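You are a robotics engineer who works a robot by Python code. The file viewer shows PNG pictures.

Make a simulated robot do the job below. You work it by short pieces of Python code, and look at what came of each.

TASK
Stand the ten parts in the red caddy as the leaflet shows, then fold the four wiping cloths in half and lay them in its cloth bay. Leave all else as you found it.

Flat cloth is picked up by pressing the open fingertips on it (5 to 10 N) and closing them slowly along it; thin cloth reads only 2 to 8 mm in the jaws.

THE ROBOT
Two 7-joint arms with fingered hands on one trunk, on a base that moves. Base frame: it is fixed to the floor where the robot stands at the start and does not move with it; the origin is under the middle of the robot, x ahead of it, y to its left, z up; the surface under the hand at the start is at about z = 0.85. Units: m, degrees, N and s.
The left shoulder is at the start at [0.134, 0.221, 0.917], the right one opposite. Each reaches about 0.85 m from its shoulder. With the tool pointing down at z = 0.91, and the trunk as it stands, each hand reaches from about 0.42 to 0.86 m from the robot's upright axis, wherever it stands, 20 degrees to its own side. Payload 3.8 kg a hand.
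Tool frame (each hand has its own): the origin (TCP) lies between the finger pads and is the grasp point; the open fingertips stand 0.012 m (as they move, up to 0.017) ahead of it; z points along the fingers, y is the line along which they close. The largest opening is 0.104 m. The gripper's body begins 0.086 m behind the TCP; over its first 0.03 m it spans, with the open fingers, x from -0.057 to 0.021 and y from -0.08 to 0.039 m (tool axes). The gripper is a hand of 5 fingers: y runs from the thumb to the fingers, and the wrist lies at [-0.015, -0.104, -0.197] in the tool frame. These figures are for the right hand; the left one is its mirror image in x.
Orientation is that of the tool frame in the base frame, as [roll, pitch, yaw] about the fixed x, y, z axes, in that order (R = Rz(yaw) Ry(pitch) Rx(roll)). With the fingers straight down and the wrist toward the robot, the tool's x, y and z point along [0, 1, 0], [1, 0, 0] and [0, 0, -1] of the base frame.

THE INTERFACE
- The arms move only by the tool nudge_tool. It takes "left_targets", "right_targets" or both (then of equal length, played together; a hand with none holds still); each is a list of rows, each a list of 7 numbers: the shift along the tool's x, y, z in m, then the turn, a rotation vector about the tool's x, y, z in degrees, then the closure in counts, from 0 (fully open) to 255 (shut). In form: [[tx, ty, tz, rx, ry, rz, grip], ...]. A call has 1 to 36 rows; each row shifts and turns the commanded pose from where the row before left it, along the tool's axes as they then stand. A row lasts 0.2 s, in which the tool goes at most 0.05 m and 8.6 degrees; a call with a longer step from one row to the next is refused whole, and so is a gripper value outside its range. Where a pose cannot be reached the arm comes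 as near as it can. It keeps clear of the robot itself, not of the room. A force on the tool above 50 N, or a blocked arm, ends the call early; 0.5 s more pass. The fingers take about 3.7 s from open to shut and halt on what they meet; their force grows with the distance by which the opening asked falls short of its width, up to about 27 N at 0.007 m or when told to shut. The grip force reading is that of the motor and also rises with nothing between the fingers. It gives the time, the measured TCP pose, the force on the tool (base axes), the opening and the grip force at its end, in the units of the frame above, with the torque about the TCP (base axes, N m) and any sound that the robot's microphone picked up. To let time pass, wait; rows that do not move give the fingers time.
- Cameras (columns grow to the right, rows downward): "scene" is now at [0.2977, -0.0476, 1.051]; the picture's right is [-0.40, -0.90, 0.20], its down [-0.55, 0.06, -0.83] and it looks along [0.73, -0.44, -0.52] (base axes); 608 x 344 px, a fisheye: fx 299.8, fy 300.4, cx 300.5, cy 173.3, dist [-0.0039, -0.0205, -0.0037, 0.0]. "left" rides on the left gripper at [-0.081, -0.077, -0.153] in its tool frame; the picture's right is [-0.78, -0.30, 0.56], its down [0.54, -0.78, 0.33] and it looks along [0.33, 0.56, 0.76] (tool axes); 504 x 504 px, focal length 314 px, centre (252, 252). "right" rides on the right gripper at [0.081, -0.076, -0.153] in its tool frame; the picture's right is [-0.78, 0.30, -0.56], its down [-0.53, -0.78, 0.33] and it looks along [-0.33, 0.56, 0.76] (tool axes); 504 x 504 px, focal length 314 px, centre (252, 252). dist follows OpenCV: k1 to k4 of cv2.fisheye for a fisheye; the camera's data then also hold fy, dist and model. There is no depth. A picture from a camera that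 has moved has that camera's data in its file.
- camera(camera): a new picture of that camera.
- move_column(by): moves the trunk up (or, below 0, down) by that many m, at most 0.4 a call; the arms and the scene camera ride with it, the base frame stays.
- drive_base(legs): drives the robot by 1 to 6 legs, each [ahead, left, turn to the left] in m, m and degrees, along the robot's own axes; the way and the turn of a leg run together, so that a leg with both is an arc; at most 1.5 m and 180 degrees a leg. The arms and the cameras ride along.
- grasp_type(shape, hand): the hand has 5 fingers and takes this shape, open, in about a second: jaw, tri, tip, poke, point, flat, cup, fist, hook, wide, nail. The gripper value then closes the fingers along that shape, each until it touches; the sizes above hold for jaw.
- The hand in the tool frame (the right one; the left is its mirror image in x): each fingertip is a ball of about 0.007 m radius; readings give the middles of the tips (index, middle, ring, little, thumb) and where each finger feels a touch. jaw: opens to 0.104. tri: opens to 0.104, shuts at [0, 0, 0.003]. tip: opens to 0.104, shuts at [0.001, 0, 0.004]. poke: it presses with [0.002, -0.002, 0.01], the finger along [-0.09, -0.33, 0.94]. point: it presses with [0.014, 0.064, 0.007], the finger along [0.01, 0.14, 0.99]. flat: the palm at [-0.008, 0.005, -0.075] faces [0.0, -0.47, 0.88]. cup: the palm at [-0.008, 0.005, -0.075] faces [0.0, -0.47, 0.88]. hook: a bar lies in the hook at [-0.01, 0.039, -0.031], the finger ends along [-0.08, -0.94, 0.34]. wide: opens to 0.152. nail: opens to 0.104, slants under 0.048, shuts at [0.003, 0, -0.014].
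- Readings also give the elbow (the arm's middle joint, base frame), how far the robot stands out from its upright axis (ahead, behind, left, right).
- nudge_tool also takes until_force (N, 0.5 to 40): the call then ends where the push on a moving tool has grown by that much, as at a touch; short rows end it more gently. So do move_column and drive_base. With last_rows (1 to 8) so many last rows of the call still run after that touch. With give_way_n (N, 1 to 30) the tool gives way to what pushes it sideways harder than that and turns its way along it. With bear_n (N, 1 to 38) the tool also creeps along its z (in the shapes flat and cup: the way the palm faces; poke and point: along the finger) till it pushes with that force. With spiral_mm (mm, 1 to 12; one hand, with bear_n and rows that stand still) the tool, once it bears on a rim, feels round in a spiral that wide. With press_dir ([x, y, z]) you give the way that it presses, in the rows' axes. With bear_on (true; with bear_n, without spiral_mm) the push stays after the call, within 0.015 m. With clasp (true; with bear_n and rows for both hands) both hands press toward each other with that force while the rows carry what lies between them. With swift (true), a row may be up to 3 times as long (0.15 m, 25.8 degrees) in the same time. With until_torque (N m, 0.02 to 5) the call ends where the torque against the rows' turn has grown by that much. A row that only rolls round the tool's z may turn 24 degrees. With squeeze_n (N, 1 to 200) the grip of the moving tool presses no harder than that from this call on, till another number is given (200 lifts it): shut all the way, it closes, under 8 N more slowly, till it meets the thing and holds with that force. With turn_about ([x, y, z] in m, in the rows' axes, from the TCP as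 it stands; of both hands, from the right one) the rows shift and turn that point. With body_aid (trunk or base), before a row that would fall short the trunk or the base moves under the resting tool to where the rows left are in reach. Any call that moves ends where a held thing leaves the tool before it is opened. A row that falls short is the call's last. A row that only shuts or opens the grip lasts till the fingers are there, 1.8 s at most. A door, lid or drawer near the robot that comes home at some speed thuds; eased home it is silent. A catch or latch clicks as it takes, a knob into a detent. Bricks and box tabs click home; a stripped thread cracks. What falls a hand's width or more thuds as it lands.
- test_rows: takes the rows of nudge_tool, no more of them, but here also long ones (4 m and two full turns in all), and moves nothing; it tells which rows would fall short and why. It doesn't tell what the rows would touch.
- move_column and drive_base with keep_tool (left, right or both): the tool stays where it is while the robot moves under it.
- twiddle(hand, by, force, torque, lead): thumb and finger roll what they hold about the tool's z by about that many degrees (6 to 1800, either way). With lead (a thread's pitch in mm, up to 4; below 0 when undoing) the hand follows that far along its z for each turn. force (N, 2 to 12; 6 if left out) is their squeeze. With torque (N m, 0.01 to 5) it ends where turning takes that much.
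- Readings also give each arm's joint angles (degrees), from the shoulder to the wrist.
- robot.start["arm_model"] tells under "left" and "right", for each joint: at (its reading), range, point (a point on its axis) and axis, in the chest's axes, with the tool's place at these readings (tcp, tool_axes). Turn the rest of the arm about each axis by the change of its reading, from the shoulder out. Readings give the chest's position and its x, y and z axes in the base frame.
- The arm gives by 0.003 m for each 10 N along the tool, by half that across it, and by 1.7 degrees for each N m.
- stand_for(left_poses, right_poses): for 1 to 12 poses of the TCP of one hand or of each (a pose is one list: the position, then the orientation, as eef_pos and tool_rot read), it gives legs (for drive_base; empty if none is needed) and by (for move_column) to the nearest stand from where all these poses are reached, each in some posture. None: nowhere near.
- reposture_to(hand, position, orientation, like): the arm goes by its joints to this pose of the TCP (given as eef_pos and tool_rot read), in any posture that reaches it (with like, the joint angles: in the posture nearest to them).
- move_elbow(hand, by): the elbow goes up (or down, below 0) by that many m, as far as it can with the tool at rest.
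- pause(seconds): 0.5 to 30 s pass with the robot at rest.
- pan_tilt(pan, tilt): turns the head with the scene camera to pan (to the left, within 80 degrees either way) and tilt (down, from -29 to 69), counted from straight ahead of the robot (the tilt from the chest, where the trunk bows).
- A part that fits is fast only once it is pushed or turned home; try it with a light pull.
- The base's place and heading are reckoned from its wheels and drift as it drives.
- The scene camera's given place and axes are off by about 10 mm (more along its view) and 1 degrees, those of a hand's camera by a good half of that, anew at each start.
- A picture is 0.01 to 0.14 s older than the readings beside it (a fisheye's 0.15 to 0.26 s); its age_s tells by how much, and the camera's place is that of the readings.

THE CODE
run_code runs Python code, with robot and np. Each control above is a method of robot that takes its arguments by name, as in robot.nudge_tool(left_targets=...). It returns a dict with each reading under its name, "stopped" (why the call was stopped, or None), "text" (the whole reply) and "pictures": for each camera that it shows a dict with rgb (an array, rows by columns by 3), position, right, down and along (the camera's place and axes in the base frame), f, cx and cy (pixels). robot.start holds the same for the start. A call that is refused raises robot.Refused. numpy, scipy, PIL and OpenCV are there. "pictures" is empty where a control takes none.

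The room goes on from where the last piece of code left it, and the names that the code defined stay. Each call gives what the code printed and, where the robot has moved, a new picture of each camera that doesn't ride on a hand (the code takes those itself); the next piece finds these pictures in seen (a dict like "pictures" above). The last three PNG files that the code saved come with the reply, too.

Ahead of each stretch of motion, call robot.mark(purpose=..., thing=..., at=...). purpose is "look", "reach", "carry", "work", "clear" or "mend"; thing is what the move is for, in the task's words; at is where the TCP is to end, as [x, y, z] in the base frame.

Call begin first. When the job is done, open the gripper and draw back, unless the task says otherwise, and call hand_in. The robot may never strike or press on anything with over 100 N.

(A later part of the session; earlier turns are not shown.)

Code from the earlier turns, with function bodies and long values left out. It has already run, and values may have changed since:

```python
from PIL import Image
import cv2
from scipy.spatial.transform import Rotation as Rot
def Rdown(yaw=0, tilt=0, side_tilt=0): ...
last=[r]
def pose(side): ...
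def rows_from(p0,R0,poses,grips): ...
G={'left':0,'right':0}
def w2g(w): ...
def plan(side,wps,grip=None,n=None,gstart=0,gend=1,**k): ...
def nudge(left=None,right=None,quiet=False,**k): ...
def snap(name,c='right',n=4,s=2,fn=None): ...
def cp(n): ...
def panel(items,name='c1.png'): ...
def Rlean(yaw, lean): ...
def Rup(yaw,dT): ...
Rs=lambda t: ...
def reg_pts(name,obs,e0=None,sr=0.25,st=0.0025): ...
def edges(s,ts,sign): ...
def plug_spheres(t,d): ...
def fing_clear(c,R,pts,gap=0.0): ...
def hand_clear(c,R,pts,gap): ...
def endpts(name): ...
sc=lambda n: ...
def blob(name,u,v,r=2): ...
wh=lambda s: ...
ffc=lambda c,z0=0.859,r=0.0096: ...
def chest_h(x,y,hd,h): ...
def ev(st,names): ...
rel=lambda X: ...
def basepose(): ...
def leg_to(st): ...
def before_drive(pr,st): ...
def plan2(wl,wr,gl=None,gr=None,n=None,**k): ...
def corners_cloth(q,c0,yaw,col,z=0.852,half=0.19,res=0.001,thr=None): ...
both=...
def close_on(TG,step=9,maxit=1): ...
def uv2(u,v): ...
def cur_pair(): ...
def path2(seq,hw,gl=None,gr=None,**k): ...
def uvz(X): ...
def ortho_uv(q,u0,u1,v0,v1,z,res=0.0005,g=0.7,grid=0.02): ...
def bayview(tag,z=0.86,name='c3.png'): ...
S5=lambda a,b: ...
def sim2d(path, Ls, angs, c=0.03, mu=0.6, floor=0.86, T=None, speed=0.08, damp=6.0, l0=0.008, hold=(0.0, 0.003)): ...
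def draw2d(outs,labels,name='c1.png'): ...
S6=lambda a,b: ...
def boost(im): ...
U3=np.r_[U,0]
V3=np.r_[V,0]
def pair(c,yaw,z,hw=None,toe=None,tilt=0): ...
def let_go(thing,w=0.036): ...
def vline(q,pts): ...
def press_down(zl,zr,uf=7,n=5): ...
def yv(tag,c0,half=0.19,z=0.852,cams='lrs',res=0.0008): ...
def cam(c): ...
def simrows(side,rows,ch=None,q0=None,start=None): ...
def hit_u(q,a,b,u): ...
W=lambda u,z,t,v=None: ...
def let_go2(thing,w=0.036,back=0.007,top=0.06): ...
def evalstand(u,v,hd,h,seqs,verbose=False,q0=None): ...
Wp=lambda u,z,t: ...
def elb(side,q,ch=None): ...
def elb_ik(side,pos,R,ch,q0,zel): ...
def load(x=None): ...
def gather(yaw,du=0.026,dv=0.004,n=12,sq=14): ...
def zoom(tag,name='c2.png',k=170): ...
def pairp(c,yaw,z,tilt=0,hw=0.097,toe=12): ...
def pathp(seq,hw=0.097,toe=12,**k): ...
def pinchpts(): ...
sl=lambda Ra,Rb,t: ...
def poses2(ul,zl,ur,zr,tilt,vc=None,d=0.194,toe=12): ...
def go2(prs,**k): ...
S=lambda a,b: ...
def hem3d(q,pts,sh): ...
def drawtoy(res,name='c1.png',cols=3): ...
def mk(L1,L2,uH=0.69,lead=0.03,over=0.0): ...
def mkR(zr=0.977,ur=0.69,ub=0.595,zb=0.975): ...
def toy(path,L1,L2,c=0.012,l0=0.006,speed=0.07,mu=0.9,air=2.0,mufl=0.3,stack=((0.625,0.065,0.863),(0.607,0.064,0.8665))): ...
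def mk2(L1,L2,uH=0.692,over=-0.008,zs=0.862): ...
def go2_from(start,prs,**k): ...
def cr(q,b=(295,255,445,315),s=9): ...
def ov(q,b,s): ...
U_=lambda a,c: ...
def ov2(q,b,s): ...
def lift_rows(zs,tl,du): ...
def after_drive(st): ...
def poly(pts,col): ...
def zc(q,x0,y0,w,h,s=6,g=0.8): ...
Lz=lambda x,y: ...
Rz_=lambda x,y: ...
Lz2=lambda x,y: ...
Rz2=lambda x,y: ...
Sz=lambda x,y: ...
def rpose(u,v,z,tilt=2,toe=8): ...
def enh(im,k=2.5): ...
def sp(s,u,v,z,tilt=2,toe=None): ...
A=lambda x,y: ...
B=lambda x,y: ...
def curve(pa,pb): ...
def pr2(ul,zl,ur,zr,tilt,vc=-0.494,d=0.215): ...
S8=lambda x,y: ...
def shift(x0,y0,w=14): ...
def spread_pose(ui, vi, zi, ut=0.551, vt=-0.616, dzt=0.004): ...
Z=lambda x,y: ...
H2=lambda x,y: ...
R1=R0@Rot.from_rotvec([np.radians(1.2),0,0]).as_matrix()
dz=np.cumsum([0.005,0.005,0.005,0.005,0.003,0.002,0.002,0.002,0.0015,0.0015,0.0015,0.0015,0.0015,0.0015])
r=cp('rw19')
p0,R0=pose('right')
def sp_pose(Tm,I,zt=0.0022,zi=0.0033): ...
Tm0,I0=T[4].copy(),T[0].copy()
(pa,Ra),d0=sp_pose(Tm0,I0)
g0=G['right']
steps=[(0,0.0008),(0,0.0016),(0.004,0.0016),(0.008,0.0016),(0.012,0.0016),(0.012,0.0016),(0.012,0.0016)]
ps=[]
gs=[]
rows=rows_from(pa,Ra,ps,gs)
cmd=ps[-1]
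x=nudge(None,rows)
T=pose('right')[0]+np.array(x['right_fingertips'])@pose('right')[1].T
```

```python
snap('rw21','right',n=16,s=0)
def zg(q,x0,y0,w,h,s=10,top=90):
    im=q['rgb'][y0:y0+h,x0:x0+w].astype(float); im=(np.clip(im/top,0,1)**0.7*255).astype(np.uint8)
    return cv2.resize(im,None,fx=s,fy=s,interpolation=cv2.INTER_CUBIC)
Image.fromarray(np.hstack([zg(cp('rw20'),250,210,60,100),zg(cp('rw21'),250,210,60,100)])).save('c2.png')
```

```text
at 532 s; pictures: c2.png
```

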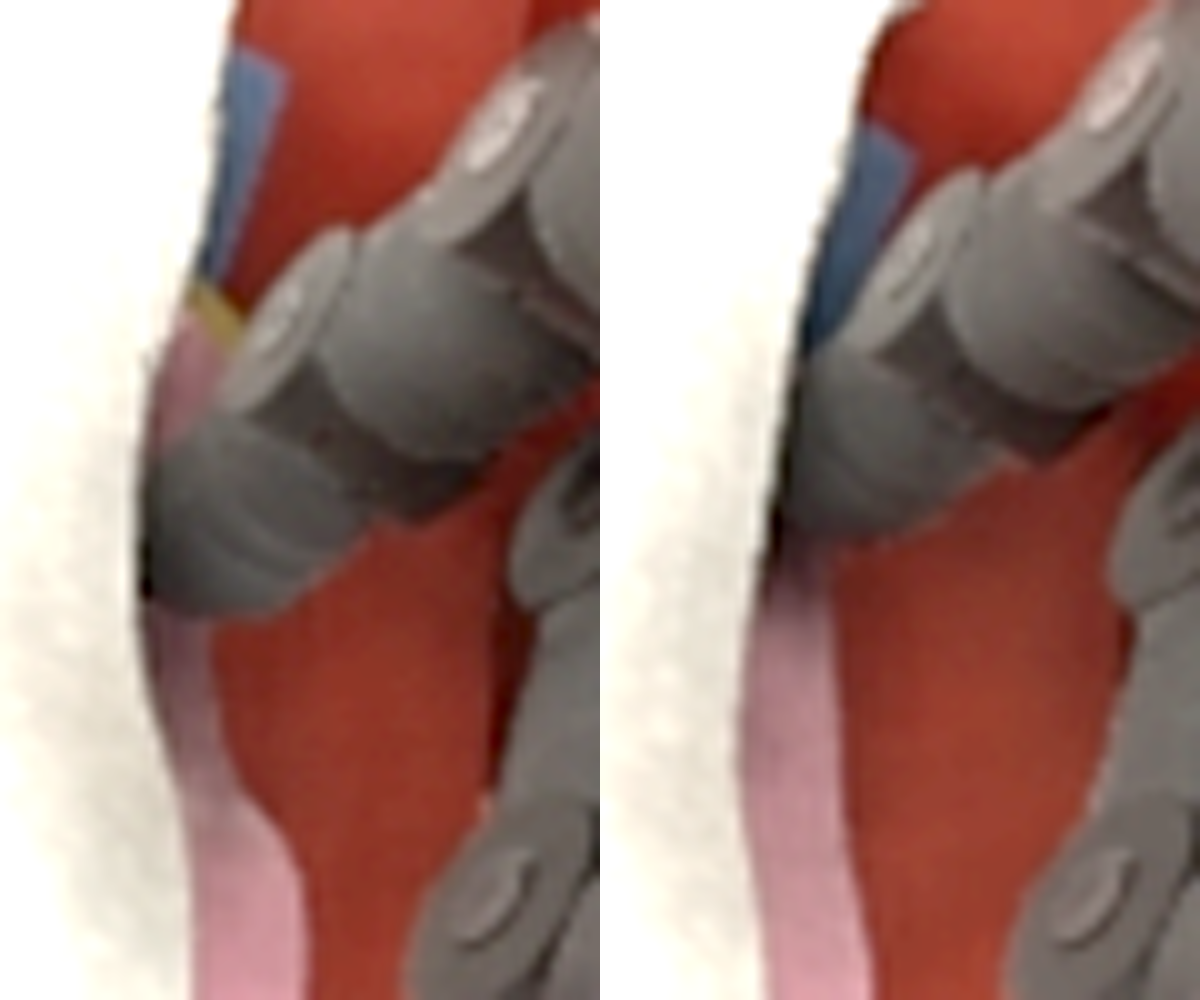

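```python
steps=[(0.012,-0.001,0.0005),(0.008,-0.002,0.0005),(0.003,-0.002,0.0005),(0.0,-0.001,0.0005),(0.0,0.0015,0.0015),(0.0,0.003,0.003),(0.0,0.0032,0.0045),(0.0,0.0032,0.0045),(0.0,0.0032,0.0045)]
def stroke_rows(steps,start):
    ps=[];gs=[]
    for du_,dz_,pz in steps:
        pr_,d=sp_pose(Tm0-[0,0,pz],I0+U3*du_-[0,0,dz_+pz]); ps.append(pr_); gs.append(max(0,g0-(d-d0)/0.104*255))
    return rows_from(*start,ps,gs),ps[-1]
rows,cmd=stroke_rows(steps,cmd)
x=nudge(None,rows)
T=pose('right')[0]+np.array(x['right_fingertips'])@pose('right')[1].T; print([uvz(t).round(4) for t in T[[0,4]]])
snap('rw22','right',n=12,s=0); Image.fromarray(np.hstack([zc(cp('rw21'),195,185,130,240,s=4,g=0.6),zc(cp('rw22'),195,185,130,240,s=4,g=0.6)])).save('c2.png')
```

```text
t 534.3 stopped: None
right [0.5065, -0.6932, 0.874] [179.4, -0.3, 73.3] F [1.2, -0.2, 10.7] T [0.12, 0.3, -0.01] w 0.0708 gf 0.0 q [18.8, 47.3, -15.0, 102.9, 31.5, -68.9, 31.4]
  left_mean force : [-0.17, -0.1, -0.64]
  right_mean force : [0.6, -0.08, 10.47]
  right joints allow a turn about the tool's z of : [160.0, -140.0]
  stops so far : 1
[array([ 0.6337, -0.6275,  0.8699]), array([ 0.5518, -0.6141,  0.8712])]
at 534 s; pictures: scene, c2.png
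```

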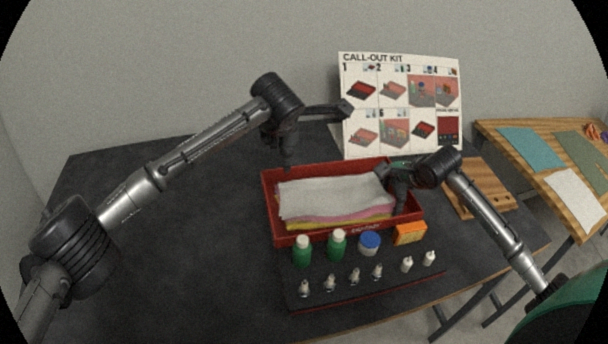

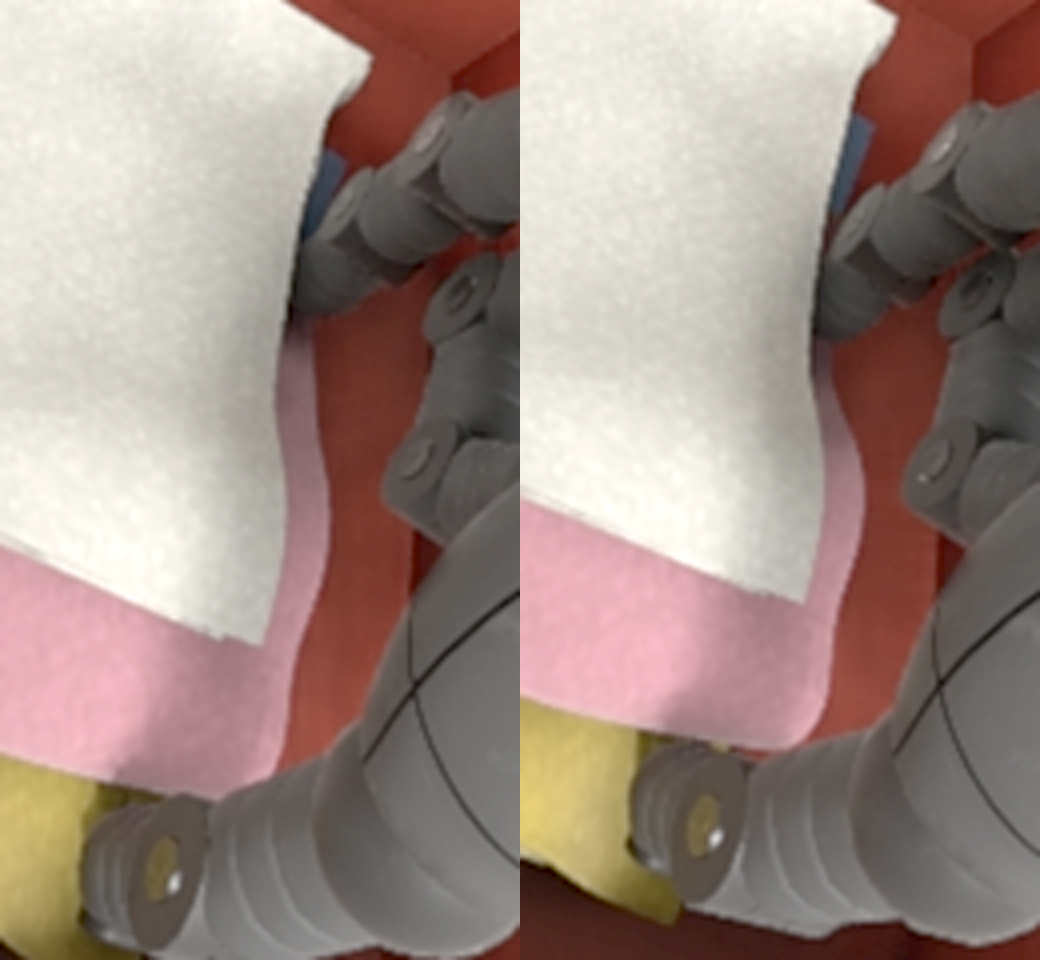

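```python
steps=[(0.0,0.0038,0.0038),(0.0035,0.0039,0.0036),(0.007,0.004,0.0036),(0.0105,0.004,0.0036),(0.014,0.004,0.0036),(0.014,0.004,0.0036),(0.014,0.004,0.0036)]
rows,cmd=stroke_rows(steps,cmd)
x=nudge(None,rows)
T=pose('right')[0]+np.array(x['right_fingertips'])@pose('right')[1].T; print([uvz(t).round(4) for t in T[[0,4]]])
snap('rw23','right',n=16,s=0); Image.fromarray(np.hstack([zg(cp('rw22'),245,195,60,115,s=8),zg(cp('rw23'),245,195,60,115,s=8)])).save('c2.png')
Image.fromarray(np.hstack([ortho_uv(cp(k),0.52,0.72,-0.66,-0.56,0.866,res=0.00025,grid=0.01,g=0.5) for k in ('rw18','rw22','rw23')])).save('c3.png')
```

```text
t 536.2 stopped: None
right [0.513, -0.6943, 0.8741] [179.7, -0.3, 74.4] F [-0.1, -0.1, 11.2] T [0.06, 0.12, -0.01] w 0.077 gf 6.7 q [20.7, 46.7, -15.8, 101.0, 32.6, -68.6, 29.3]
  left_mean force : [-0.17, -0.14, -0.62]
  right_mean force : [-0.4, 0.5, 9.6]
  right joints allow a turn about the tool's z of : [150.0, -120.0]
  stops so far : 1
[array([ 0.6365, -0.6263,  0.8694]), array([ 0.5603, -0.6158,  0.8701])]
at 536 s; pictures: scene, c2.png, c3.png
```

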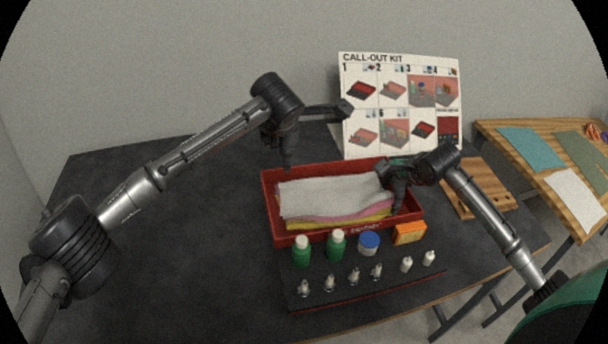

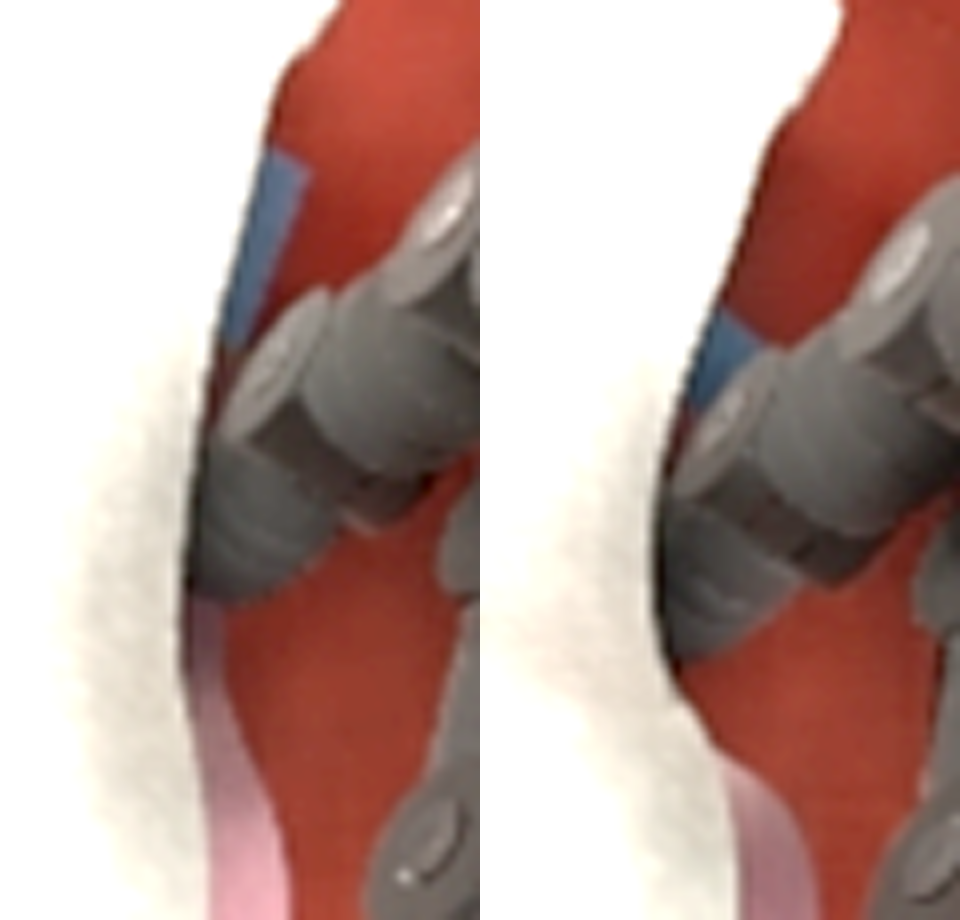

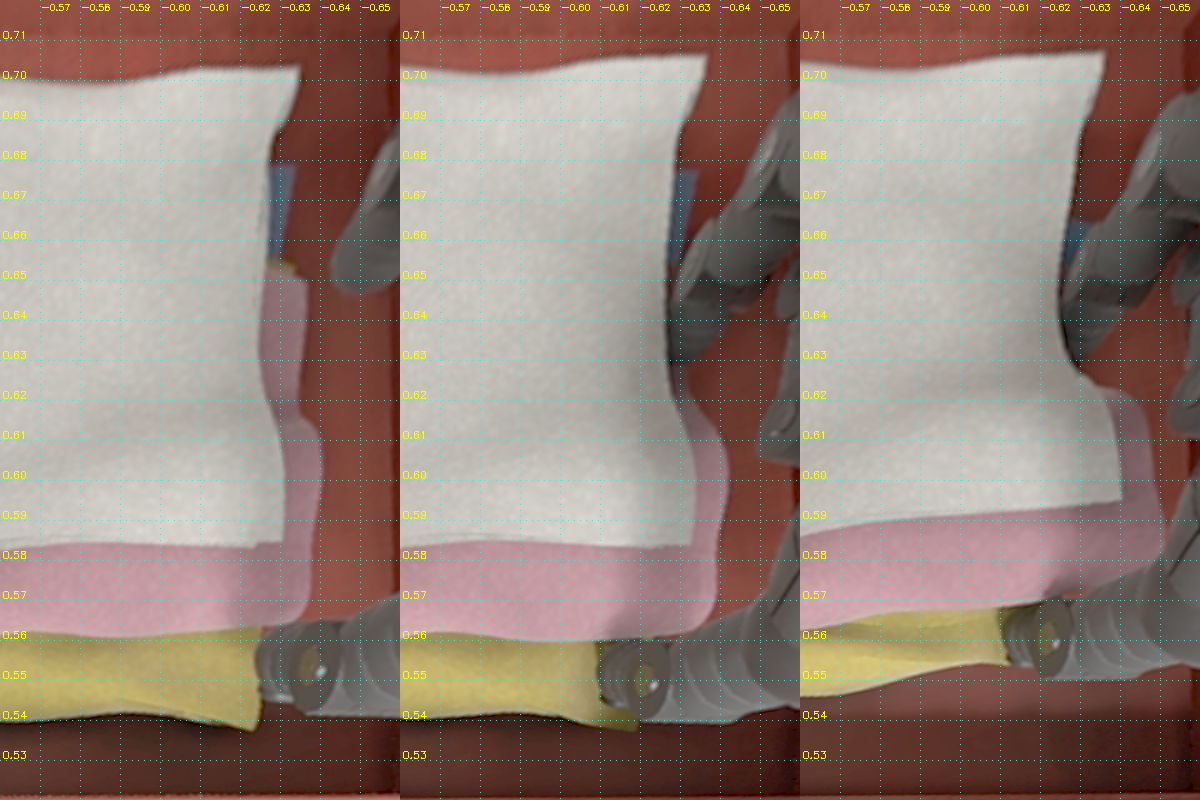

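```python
print(last[0]['text'])
both('w23'); snap('sw23','scene',n=10,s=0)
Image.fromarray(zc(cp('sw23'),252,145,180,100,s=8)).save('c3.png')
Image.fromarray(np.hstack([zc(cp('rw22'),165,185,170,260,s=4,g=0.6),zc(cp('rw23'),165,185,170,260,s=4,g=0.6)])).save('c2.png')
```

```text
clock: 536.2
left_eef_pos: [0.6028, -0.4687, 0.9814]
left_tool_rot: [178.1, 0.3, 72.4]
left_ft_force: [-0.2, -0.1, -0.7]
left_mean force: [-0.17, -0.14, -0.62]
left_torque: [0.0, -0.06, 0.03]
left_gripper_width: 0.0378
left_gripper_force: 0.0
left_shape: tri
left_fingertips: [[-0.0076, 0.0247, 0.0043], [0.0092, 0.0253, 0.0043], [0.0255, -0.0068, -0.0547], [0.0359, -0.0089, -0.0618], [-0.0005, -0.0259, 0.0036]]
left_joint angles: [75.0, 0.9, -68.6, 67.9, 34.0, -75.6, 51.3]
left_elbow: [0.3559, -0.13, 1.1251]
right_eef_pos: [0.513, -0.6943, 0.8741]
right_tool_rot: [179.7, -0.3, 74.4]
right_ft_force: [-0.1, -0.1, 11.2]
right_mean force: [-0.4, 0.5, 9.6]
right_torque: [0.06, 0.12, -0.01]
right_gripper_width: 0.077
right_gripper_force: 6.7
right_shape: tip
right_fingertips: [[0.0004, 0.0376, 0.0049], [-0.0085, -0.004, -0.051], [-0.0247, -0.0073, -0.0587], [-0.0355, -0.0079, -0.0646], [0.0, -0.0394, 0.0038]]
right_joint angles: [20.7, 46.7, -15.8, 101.0, 32.6, -68.6, 29.3]
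right_elbow: [0.0859, -0.728, 1.023]
right joints allow a turn about the tool's z of: [150.0, -120.0]
trunk travel left (down, up): [-0.287, 0.17]
robot x, y, heading: [0.019, -0.2888, -7.0]
stands out: [0.66, 0.36, 0.34, 0.5]
chest position: [0.0136, -0.2867, 1.2152]
chest axes: [[0.9895, -0.1232, -0.0762], [0.1235, 0.9923, -0.0006], [0.0757, -0.0088, 0.9971]]
head pan, tilt: [-12.1, 36.0]
stops so far: 1
at 536 s; pictures: c1.png, c3.png, c2.png
```

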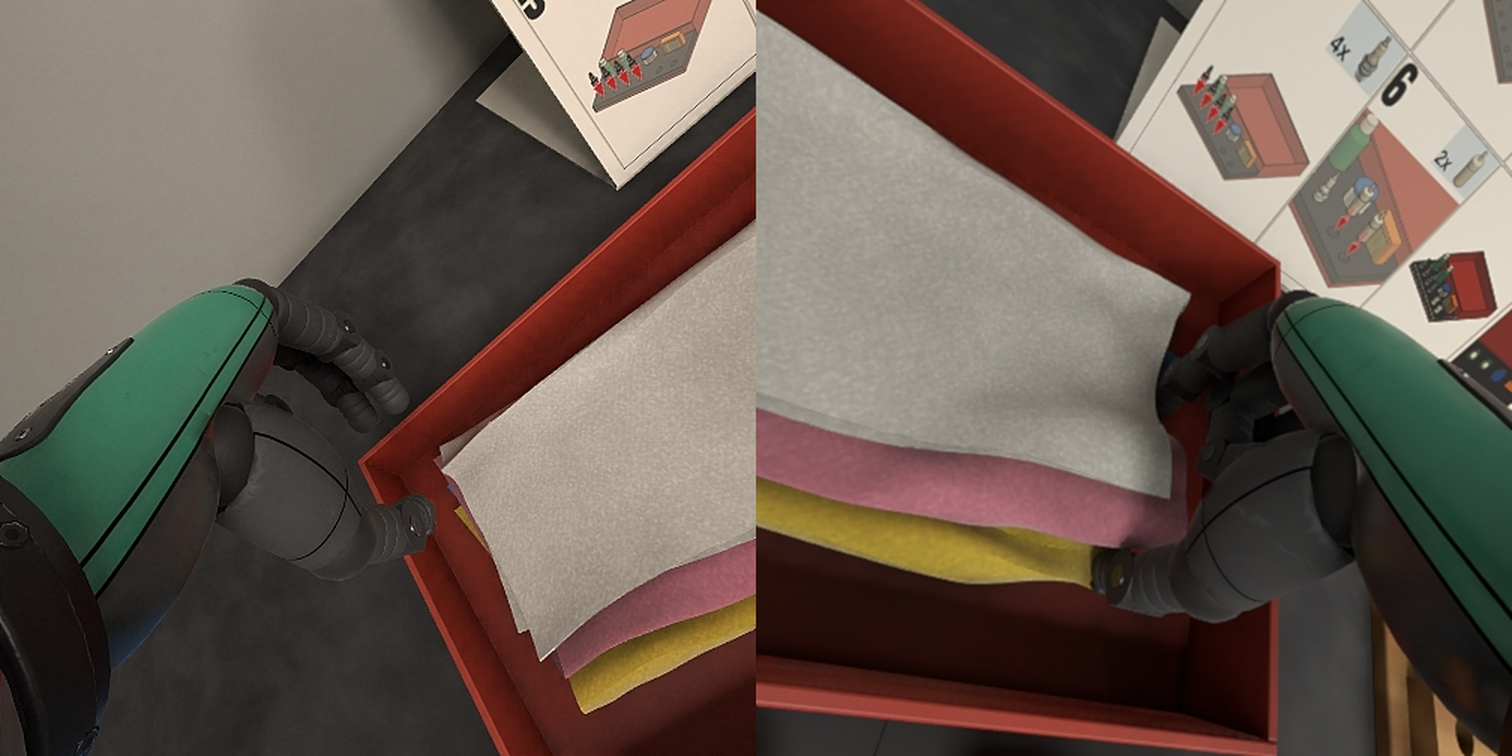

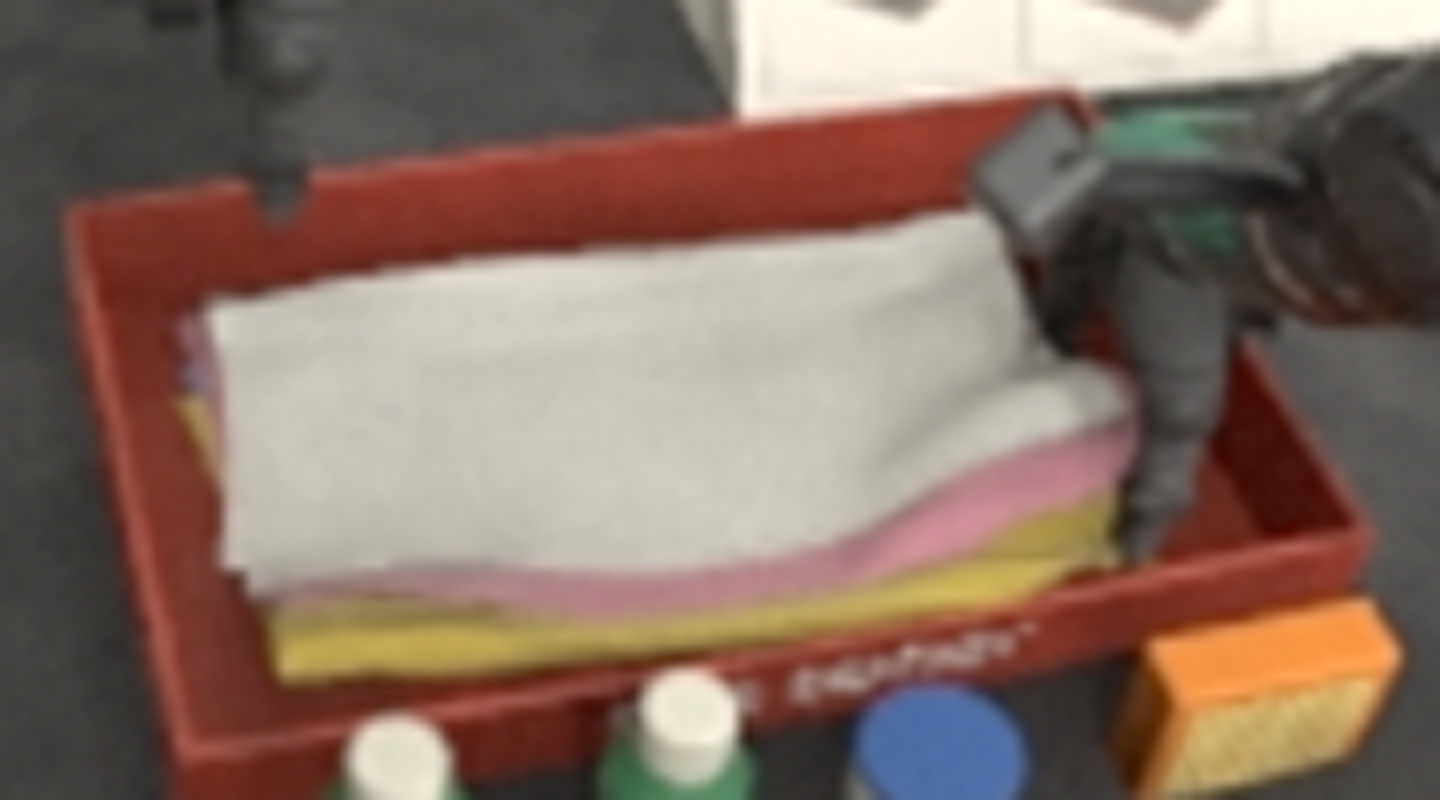

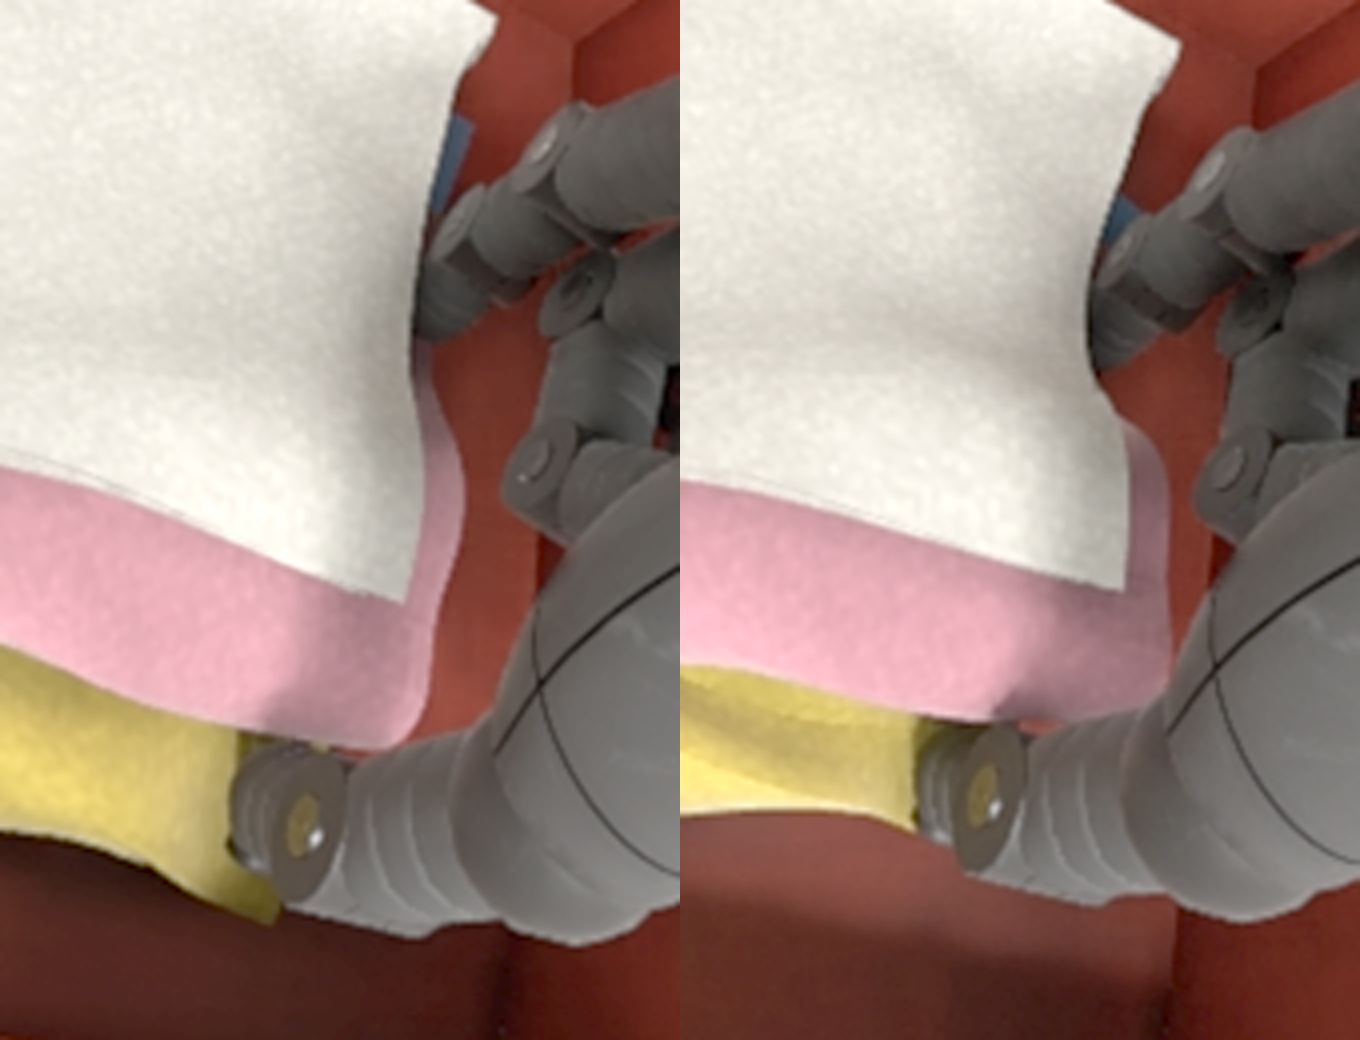

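```python
p0,R0=pose('right')
robot.mark(purpose='mend',thing='pink wiping cloth',at=(p0+[0,0,0.05]).tolist())
dz=np.cumsum([0.003,0.004,0.006,0.009,0.012,0.012,0.008,0.004])
x=nudge(None,rows_from(p0,R0,[(p0+[0,0,z]-V3*0.003*min(1,z/0.02),R0) for z in dz],[G['right']]*len(dz)))
print(x['right_fingertips'])
snap('rw24','right',n=12,s=0); snap('sw24','scene',n=10,s=0); snap('lw24','left',n=4,s=0)
Image.fromarray(zc(cp('sw24'),252,145,180,100,s=8)).save('c3.png')
Image.fromarray(zc(cp('rw24'),110,190,200,260,s=4,g=0.6)).save('c2.png')
Image.fromarray(np.hstack([ortho_uv(cp(k),0.52,0.72,-0.67,-0.53,0.868,res=0.00025,grid=0.01,g=0.6) for k in ('rw18','rw24')])).save('c1.png')
```

```text
t 537.9 stopped: stopped in row 6 (right hand): the held thing left the tool; the commanded pose is now the measured one
right [0.5127, -0.6973, 0.9053] [-179.9, -0.3, 74.5] F [-0.1, -0.2, -0.2] T [0.02, -0.03, 0.01] w 0.0832 gf 0.0 q [22.8, 48.2, -14.3, 103.3, 35.3, -73.0, 28.9]
  right joints allow a turn about the tool's z of : [160.0, -130.0]
  stops so far : 1
  stopped in row 6 (right hand) : the held thing left the tool; the commanded pose is now the measured one
[[0.0004, 0.0478, 0.0043], [-0.0088, -0.0037, -0.047], [-0.0251, -0.0069, -0.0563], [-0.0376, -0.0082, -0.0624], [-0.0002, -0.0476, 0.0033]]
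at 538 s; pictures: scene, c3.png, c2.png, c1.png
```

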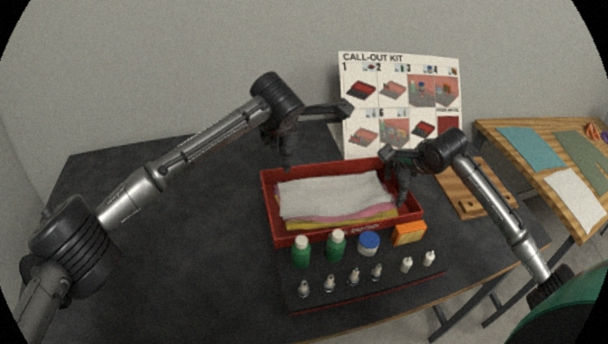

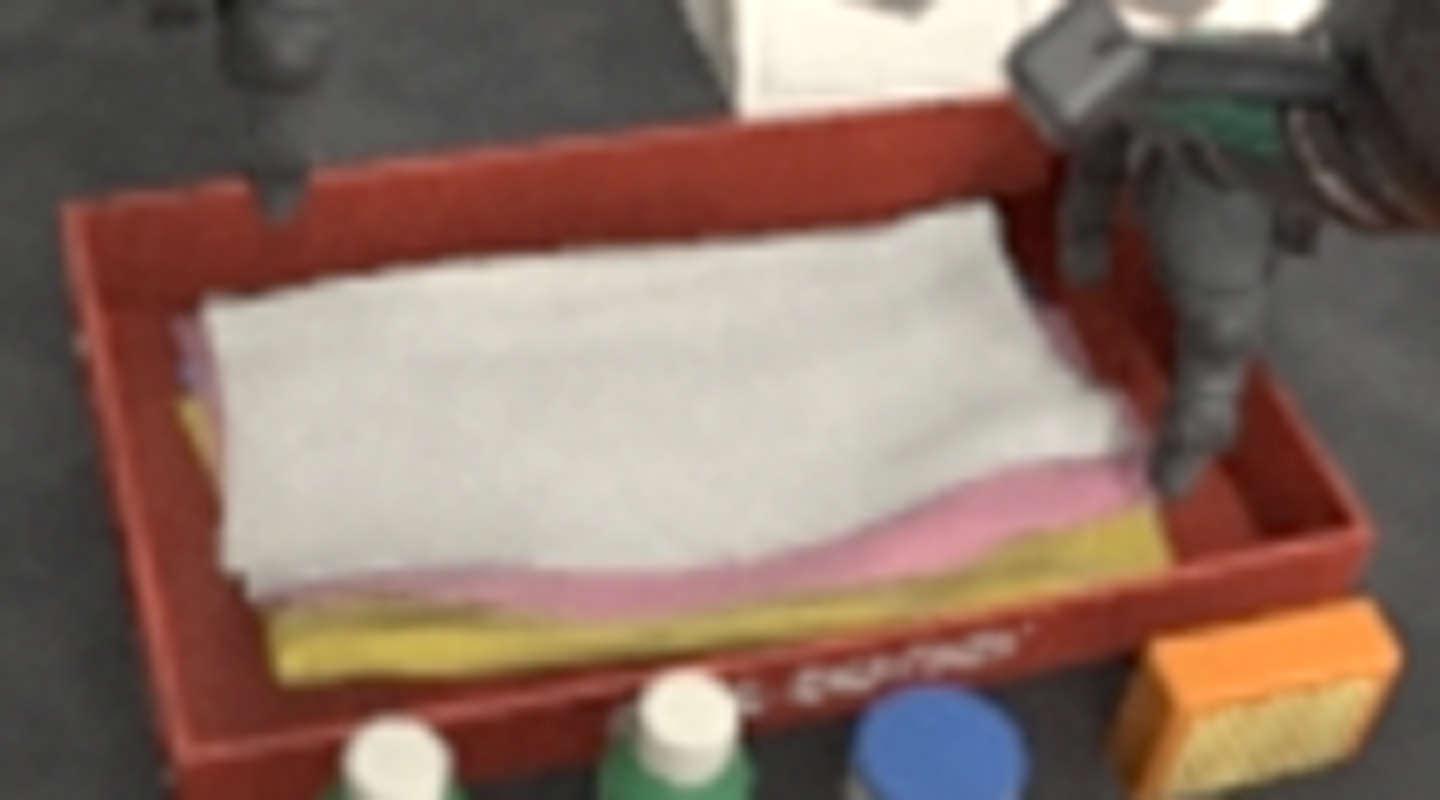

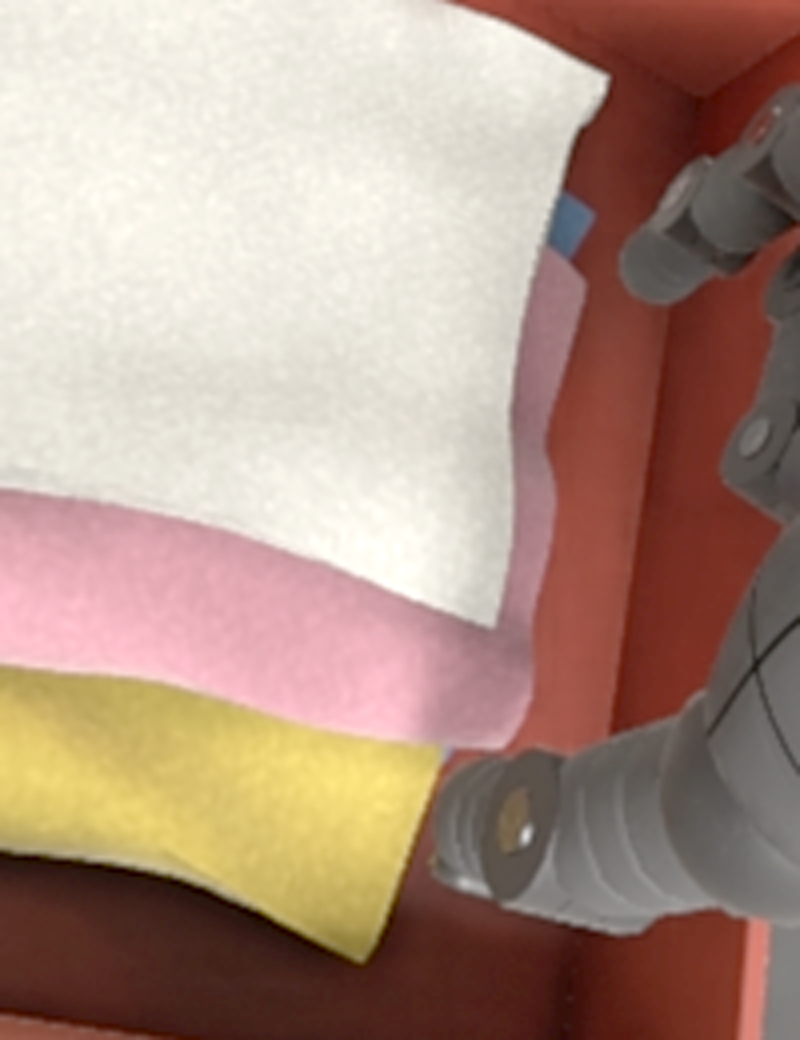

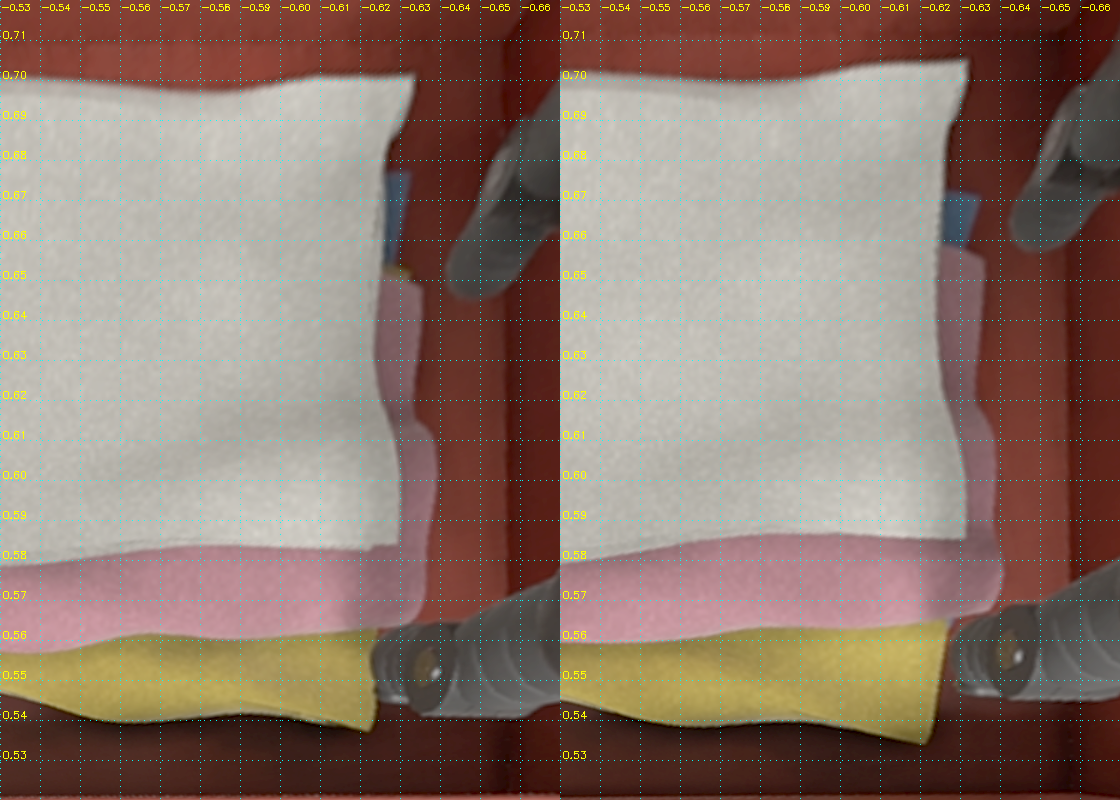

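```python
Tm0=np.r_[uv2(0.549,-0.607),0.8712]; I0=np.r_[uv2(0.630,-0.628),0.8712]
def pz_pose(du_,dz_,pz,dt=0.0): return sp_pose(Tm0+U3*dt-[0,0,pz],I0+U3*du_-[0,0,dz_+pz],zt=0.0027,zi=0.0037)
(pE,RE),dE=pz_pose(0,-0.0008,0.003); print(dE,uvz(pE))
robot.mark(purpose='mend',thing='pink wiping cloth',at=pE.tolist())
rows=plan('right',[pz_pose(0,-0.0008,-0.016)[0],pz_pose(0,-0.0008,-0.003)[0]],grip=w2g(dE-0.0135),gend=0.55,vmax=0.007,corner=0.004)
ps=[pz_pose(0,-0.0008,z)[0] for z in (-0.001,0.001,0.003,0.003,0.003)]
rows+=rows_from(*pz_pose(0,-0.0008,-0.003)[0],ps,[rows[-1][6]]*5); cmd=ps[-1]; print(len(rows))
x=nudge(None,rows)
T=pose('right')[0]+np.array(x['right_fingertips'])@pose('right')[1].T; print([uvz(t).round(4) for t in T[[0,4]]])
snap('rw25','right',n=12,s=0); Image.fromarray(zc(cp('rw25'),165,185,170,260,s=4,g=0.6)).save('c2.png')
```

```text
0.08368177818378392 [ 0.5902 -0.6177  0.8718]
12
t 540.4 stopped: None
right [0.5045, -0.6892, 0.8744] [178.7, 0.2, 68.2] F [0.3, -0.4, 4.0] T [0.09, 0.11, 0.01] w 0.0686 gf 0.0 q [18.4, 45.9, -15.5, 105.0, 26.0, -71.9, 37.8]
  left_mean force : [-0.14, -0.03, -0.55]
  right_mean force : [0.24, -0.44, 3.84]
  right joints allow a turn about the tool's z of : [170.0, -150.0]
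  stops so far : 1
[array([ 0.6302, -0.6277,  0.8708]), array([ 0.549 , -0.6066,  0.8698])]
at 540 s; pictures: scene, c2.png
```

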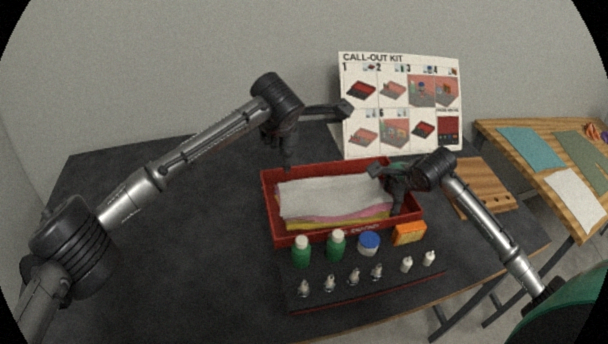

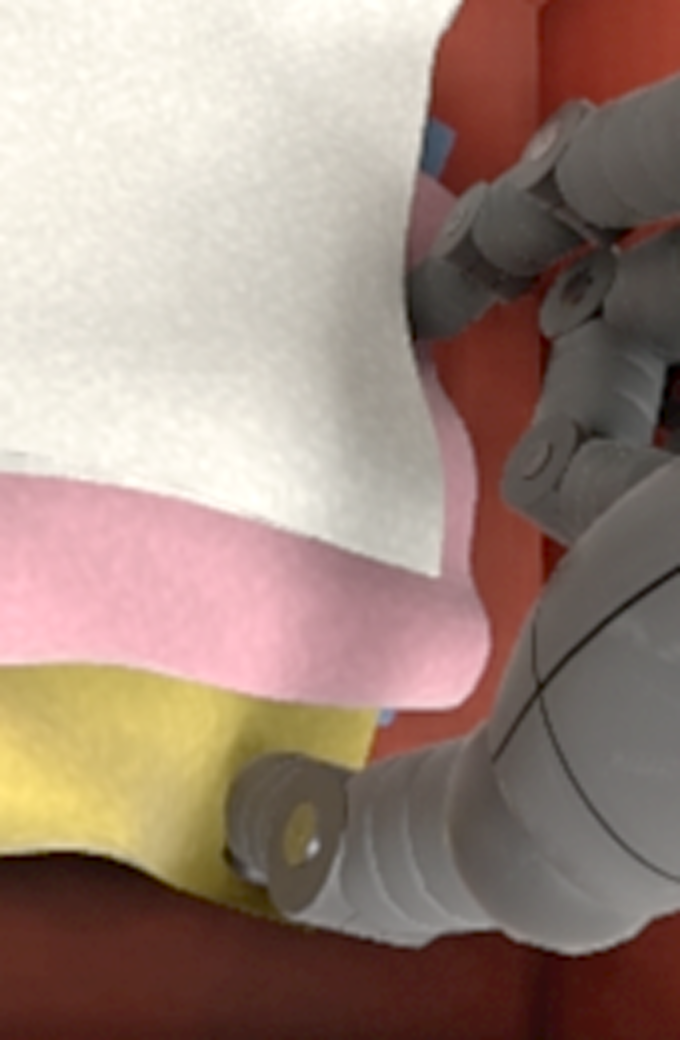

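```python
steps=[(0.002,0.0009,0.0048),(0.007,0.001,0.005),(0.012,0.001,0.005),(0.017,0.001,0.005),(0.021,0.001,0.005),(0.021,0.001,0.005),(0.021,0.001,0.005)]
ps=[pz_pose(*s_)[0] for s_ in steps]
rows=rows_from(*cmd,ps,[w2g(0.099)]*len(ps)); cmd=ps[-1]
x=nudge(None,rows)
T=pose('right')[0]+np.array(x['right_fingertips'])@pose('right')[1].T; print([uvz(t).round(4) for t in T[[0,4]]],x['right_fingertips'])
snap('rw26','right',n=12,s=0); Image.fromarray(np.hstack([zc(cp('rw25'),165,185,170,260,s=4,g=0.6),zc(cp('rw26'),165,185,170,260,s=4,g=0.6)])).save('c2.png')
Image.fromarray(np.hstack([ortho_uv(cp(k),0.51,0.72,-0.66,-0.56,0.866,res=0.00025,grid=0.01,g=0.5) for k in ('rw24','rw25','rw26')])).save('c3.png')
```

```text
t 542.3 stopped: None
right [0.5147, -0.6909, 0.871] [-179.9, 0.3, 70.6] F [-0.5, -0.1, 4.4] T [0.04, 0.08, 0.0] w 0.089 gf 0.0 q [21.5, 45.1, -16.9, 101.2, 28.5, -71.2, 33.7]
  left_mean force : [-0.18, 0.06, -0.59]
  right_mean force : [-0.58, -0.03, 3.64]
  right joints allow a turn about the tool's z of : [150.0, -130.0]
  stops so far : 1
[array([ 0.6527, -0.6284,  0.868 ]), array([ 0.5456, -0.6056,  0.8707])] [[0.0004, 0.0533, 0.0029], [-0.0088, -0.0037, -0.047], [-0.0247, -0.0069, -0.0543], [-0.0364, -0.0083, -0.0621], [0.0006, -0.0562, 0.0004]]
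at 545 s; pictures: scene, c2.png, c3.png
```

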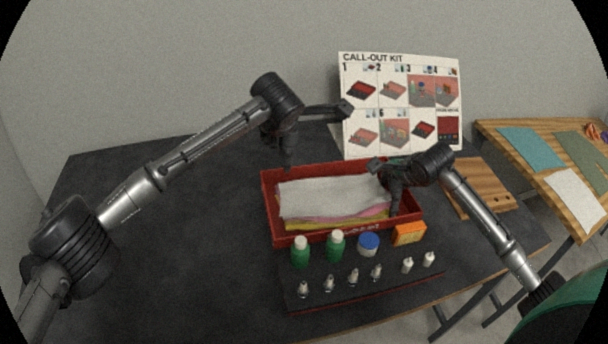

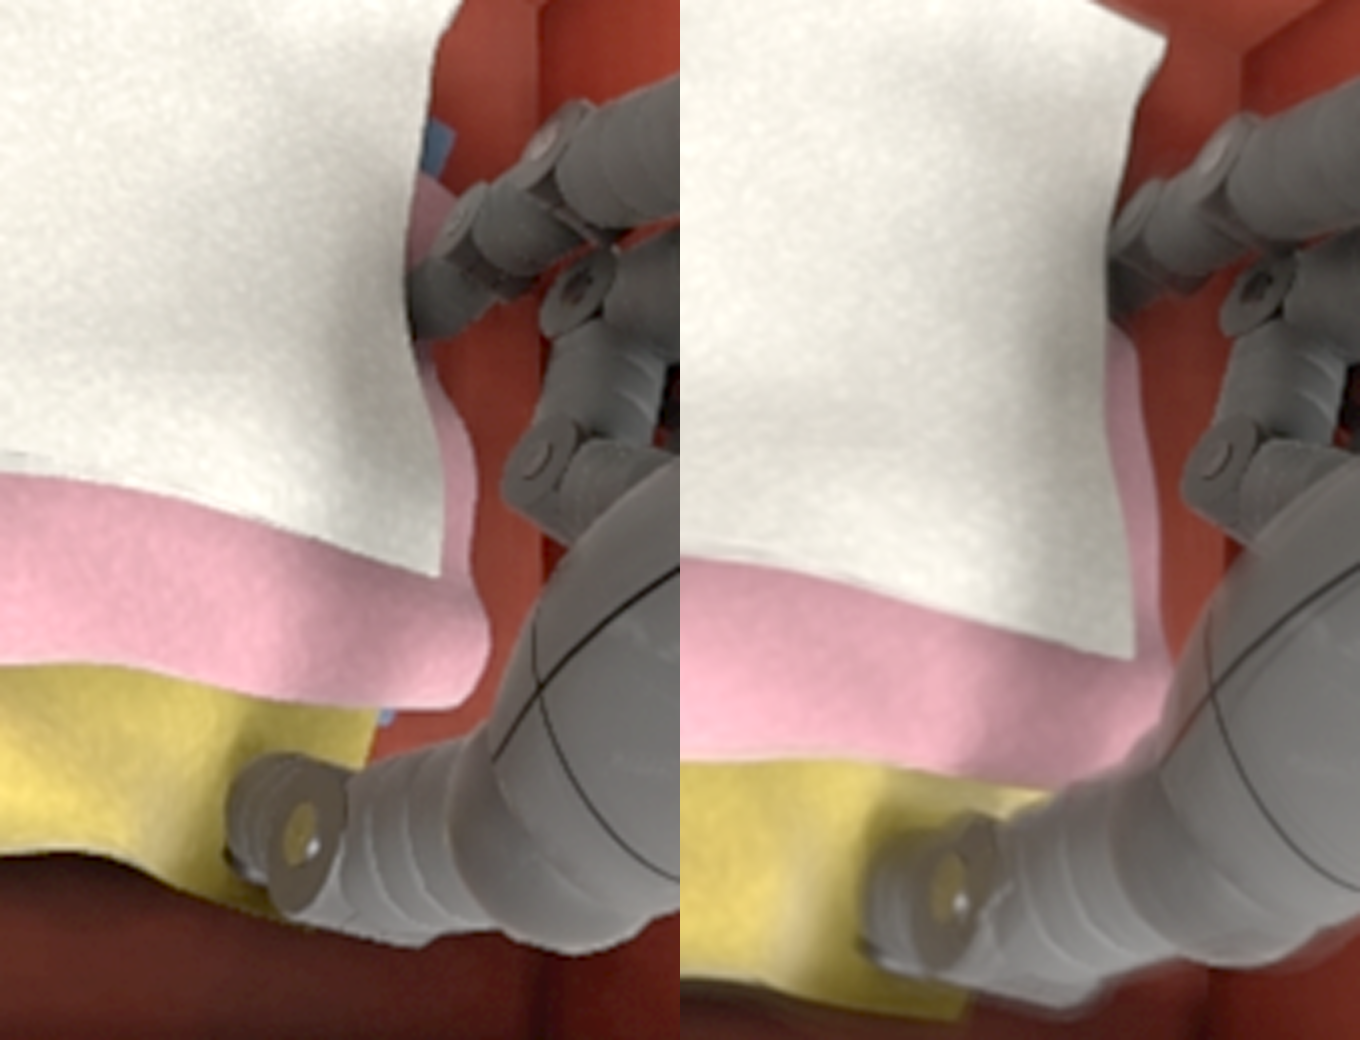

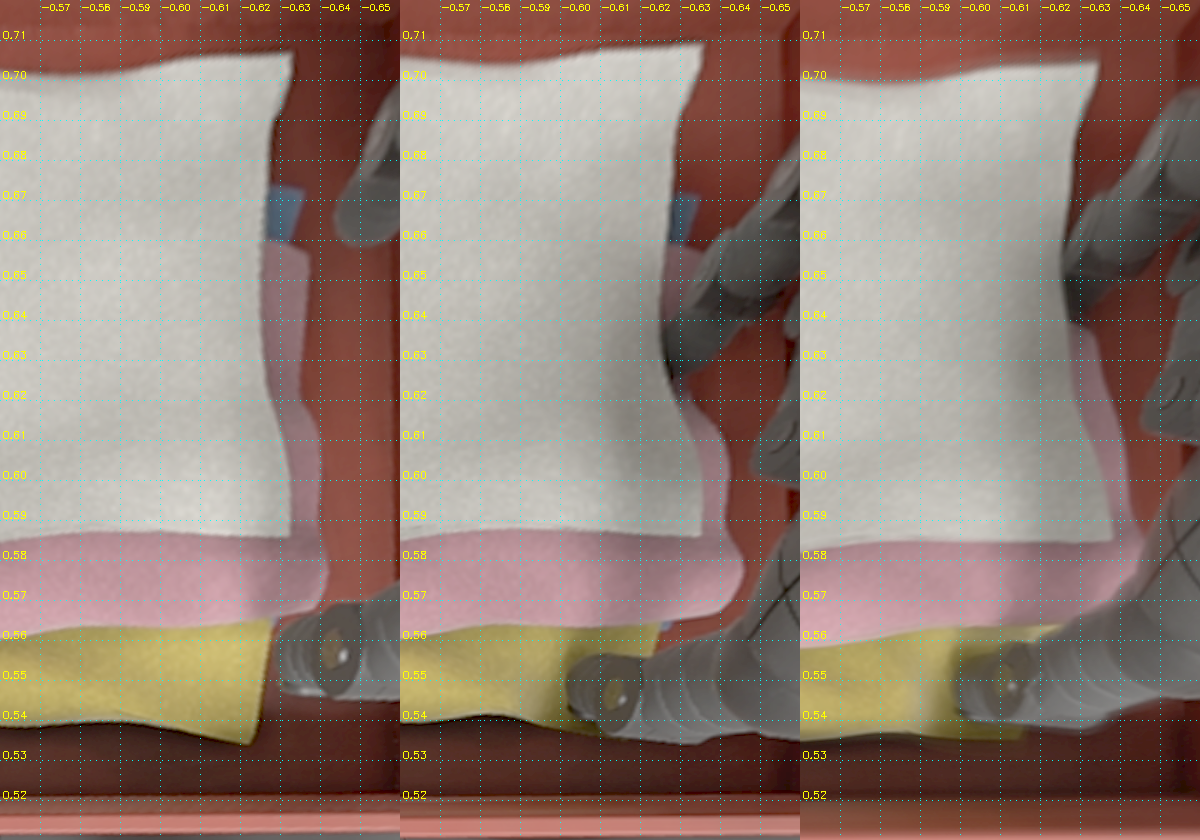

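```python
snap('rw27','right',n=12,s=0); snap('sw27','scene',n=10,s=0)
x=robot.camera(camera='right'); print({k:x[k] for k in x if k.startswith('right') or k=='clock'})
Image.fromarray(zc(cp('rw27'),145,175,200,280,s=4,g=0.6)).save('c2.png')
Image.fromarray(zc(cp('sw27'),252,145,180,100,s=8)).save('c3.png')
```

```text
{}
at 553 s; pictures: c2.png, c3.png
```

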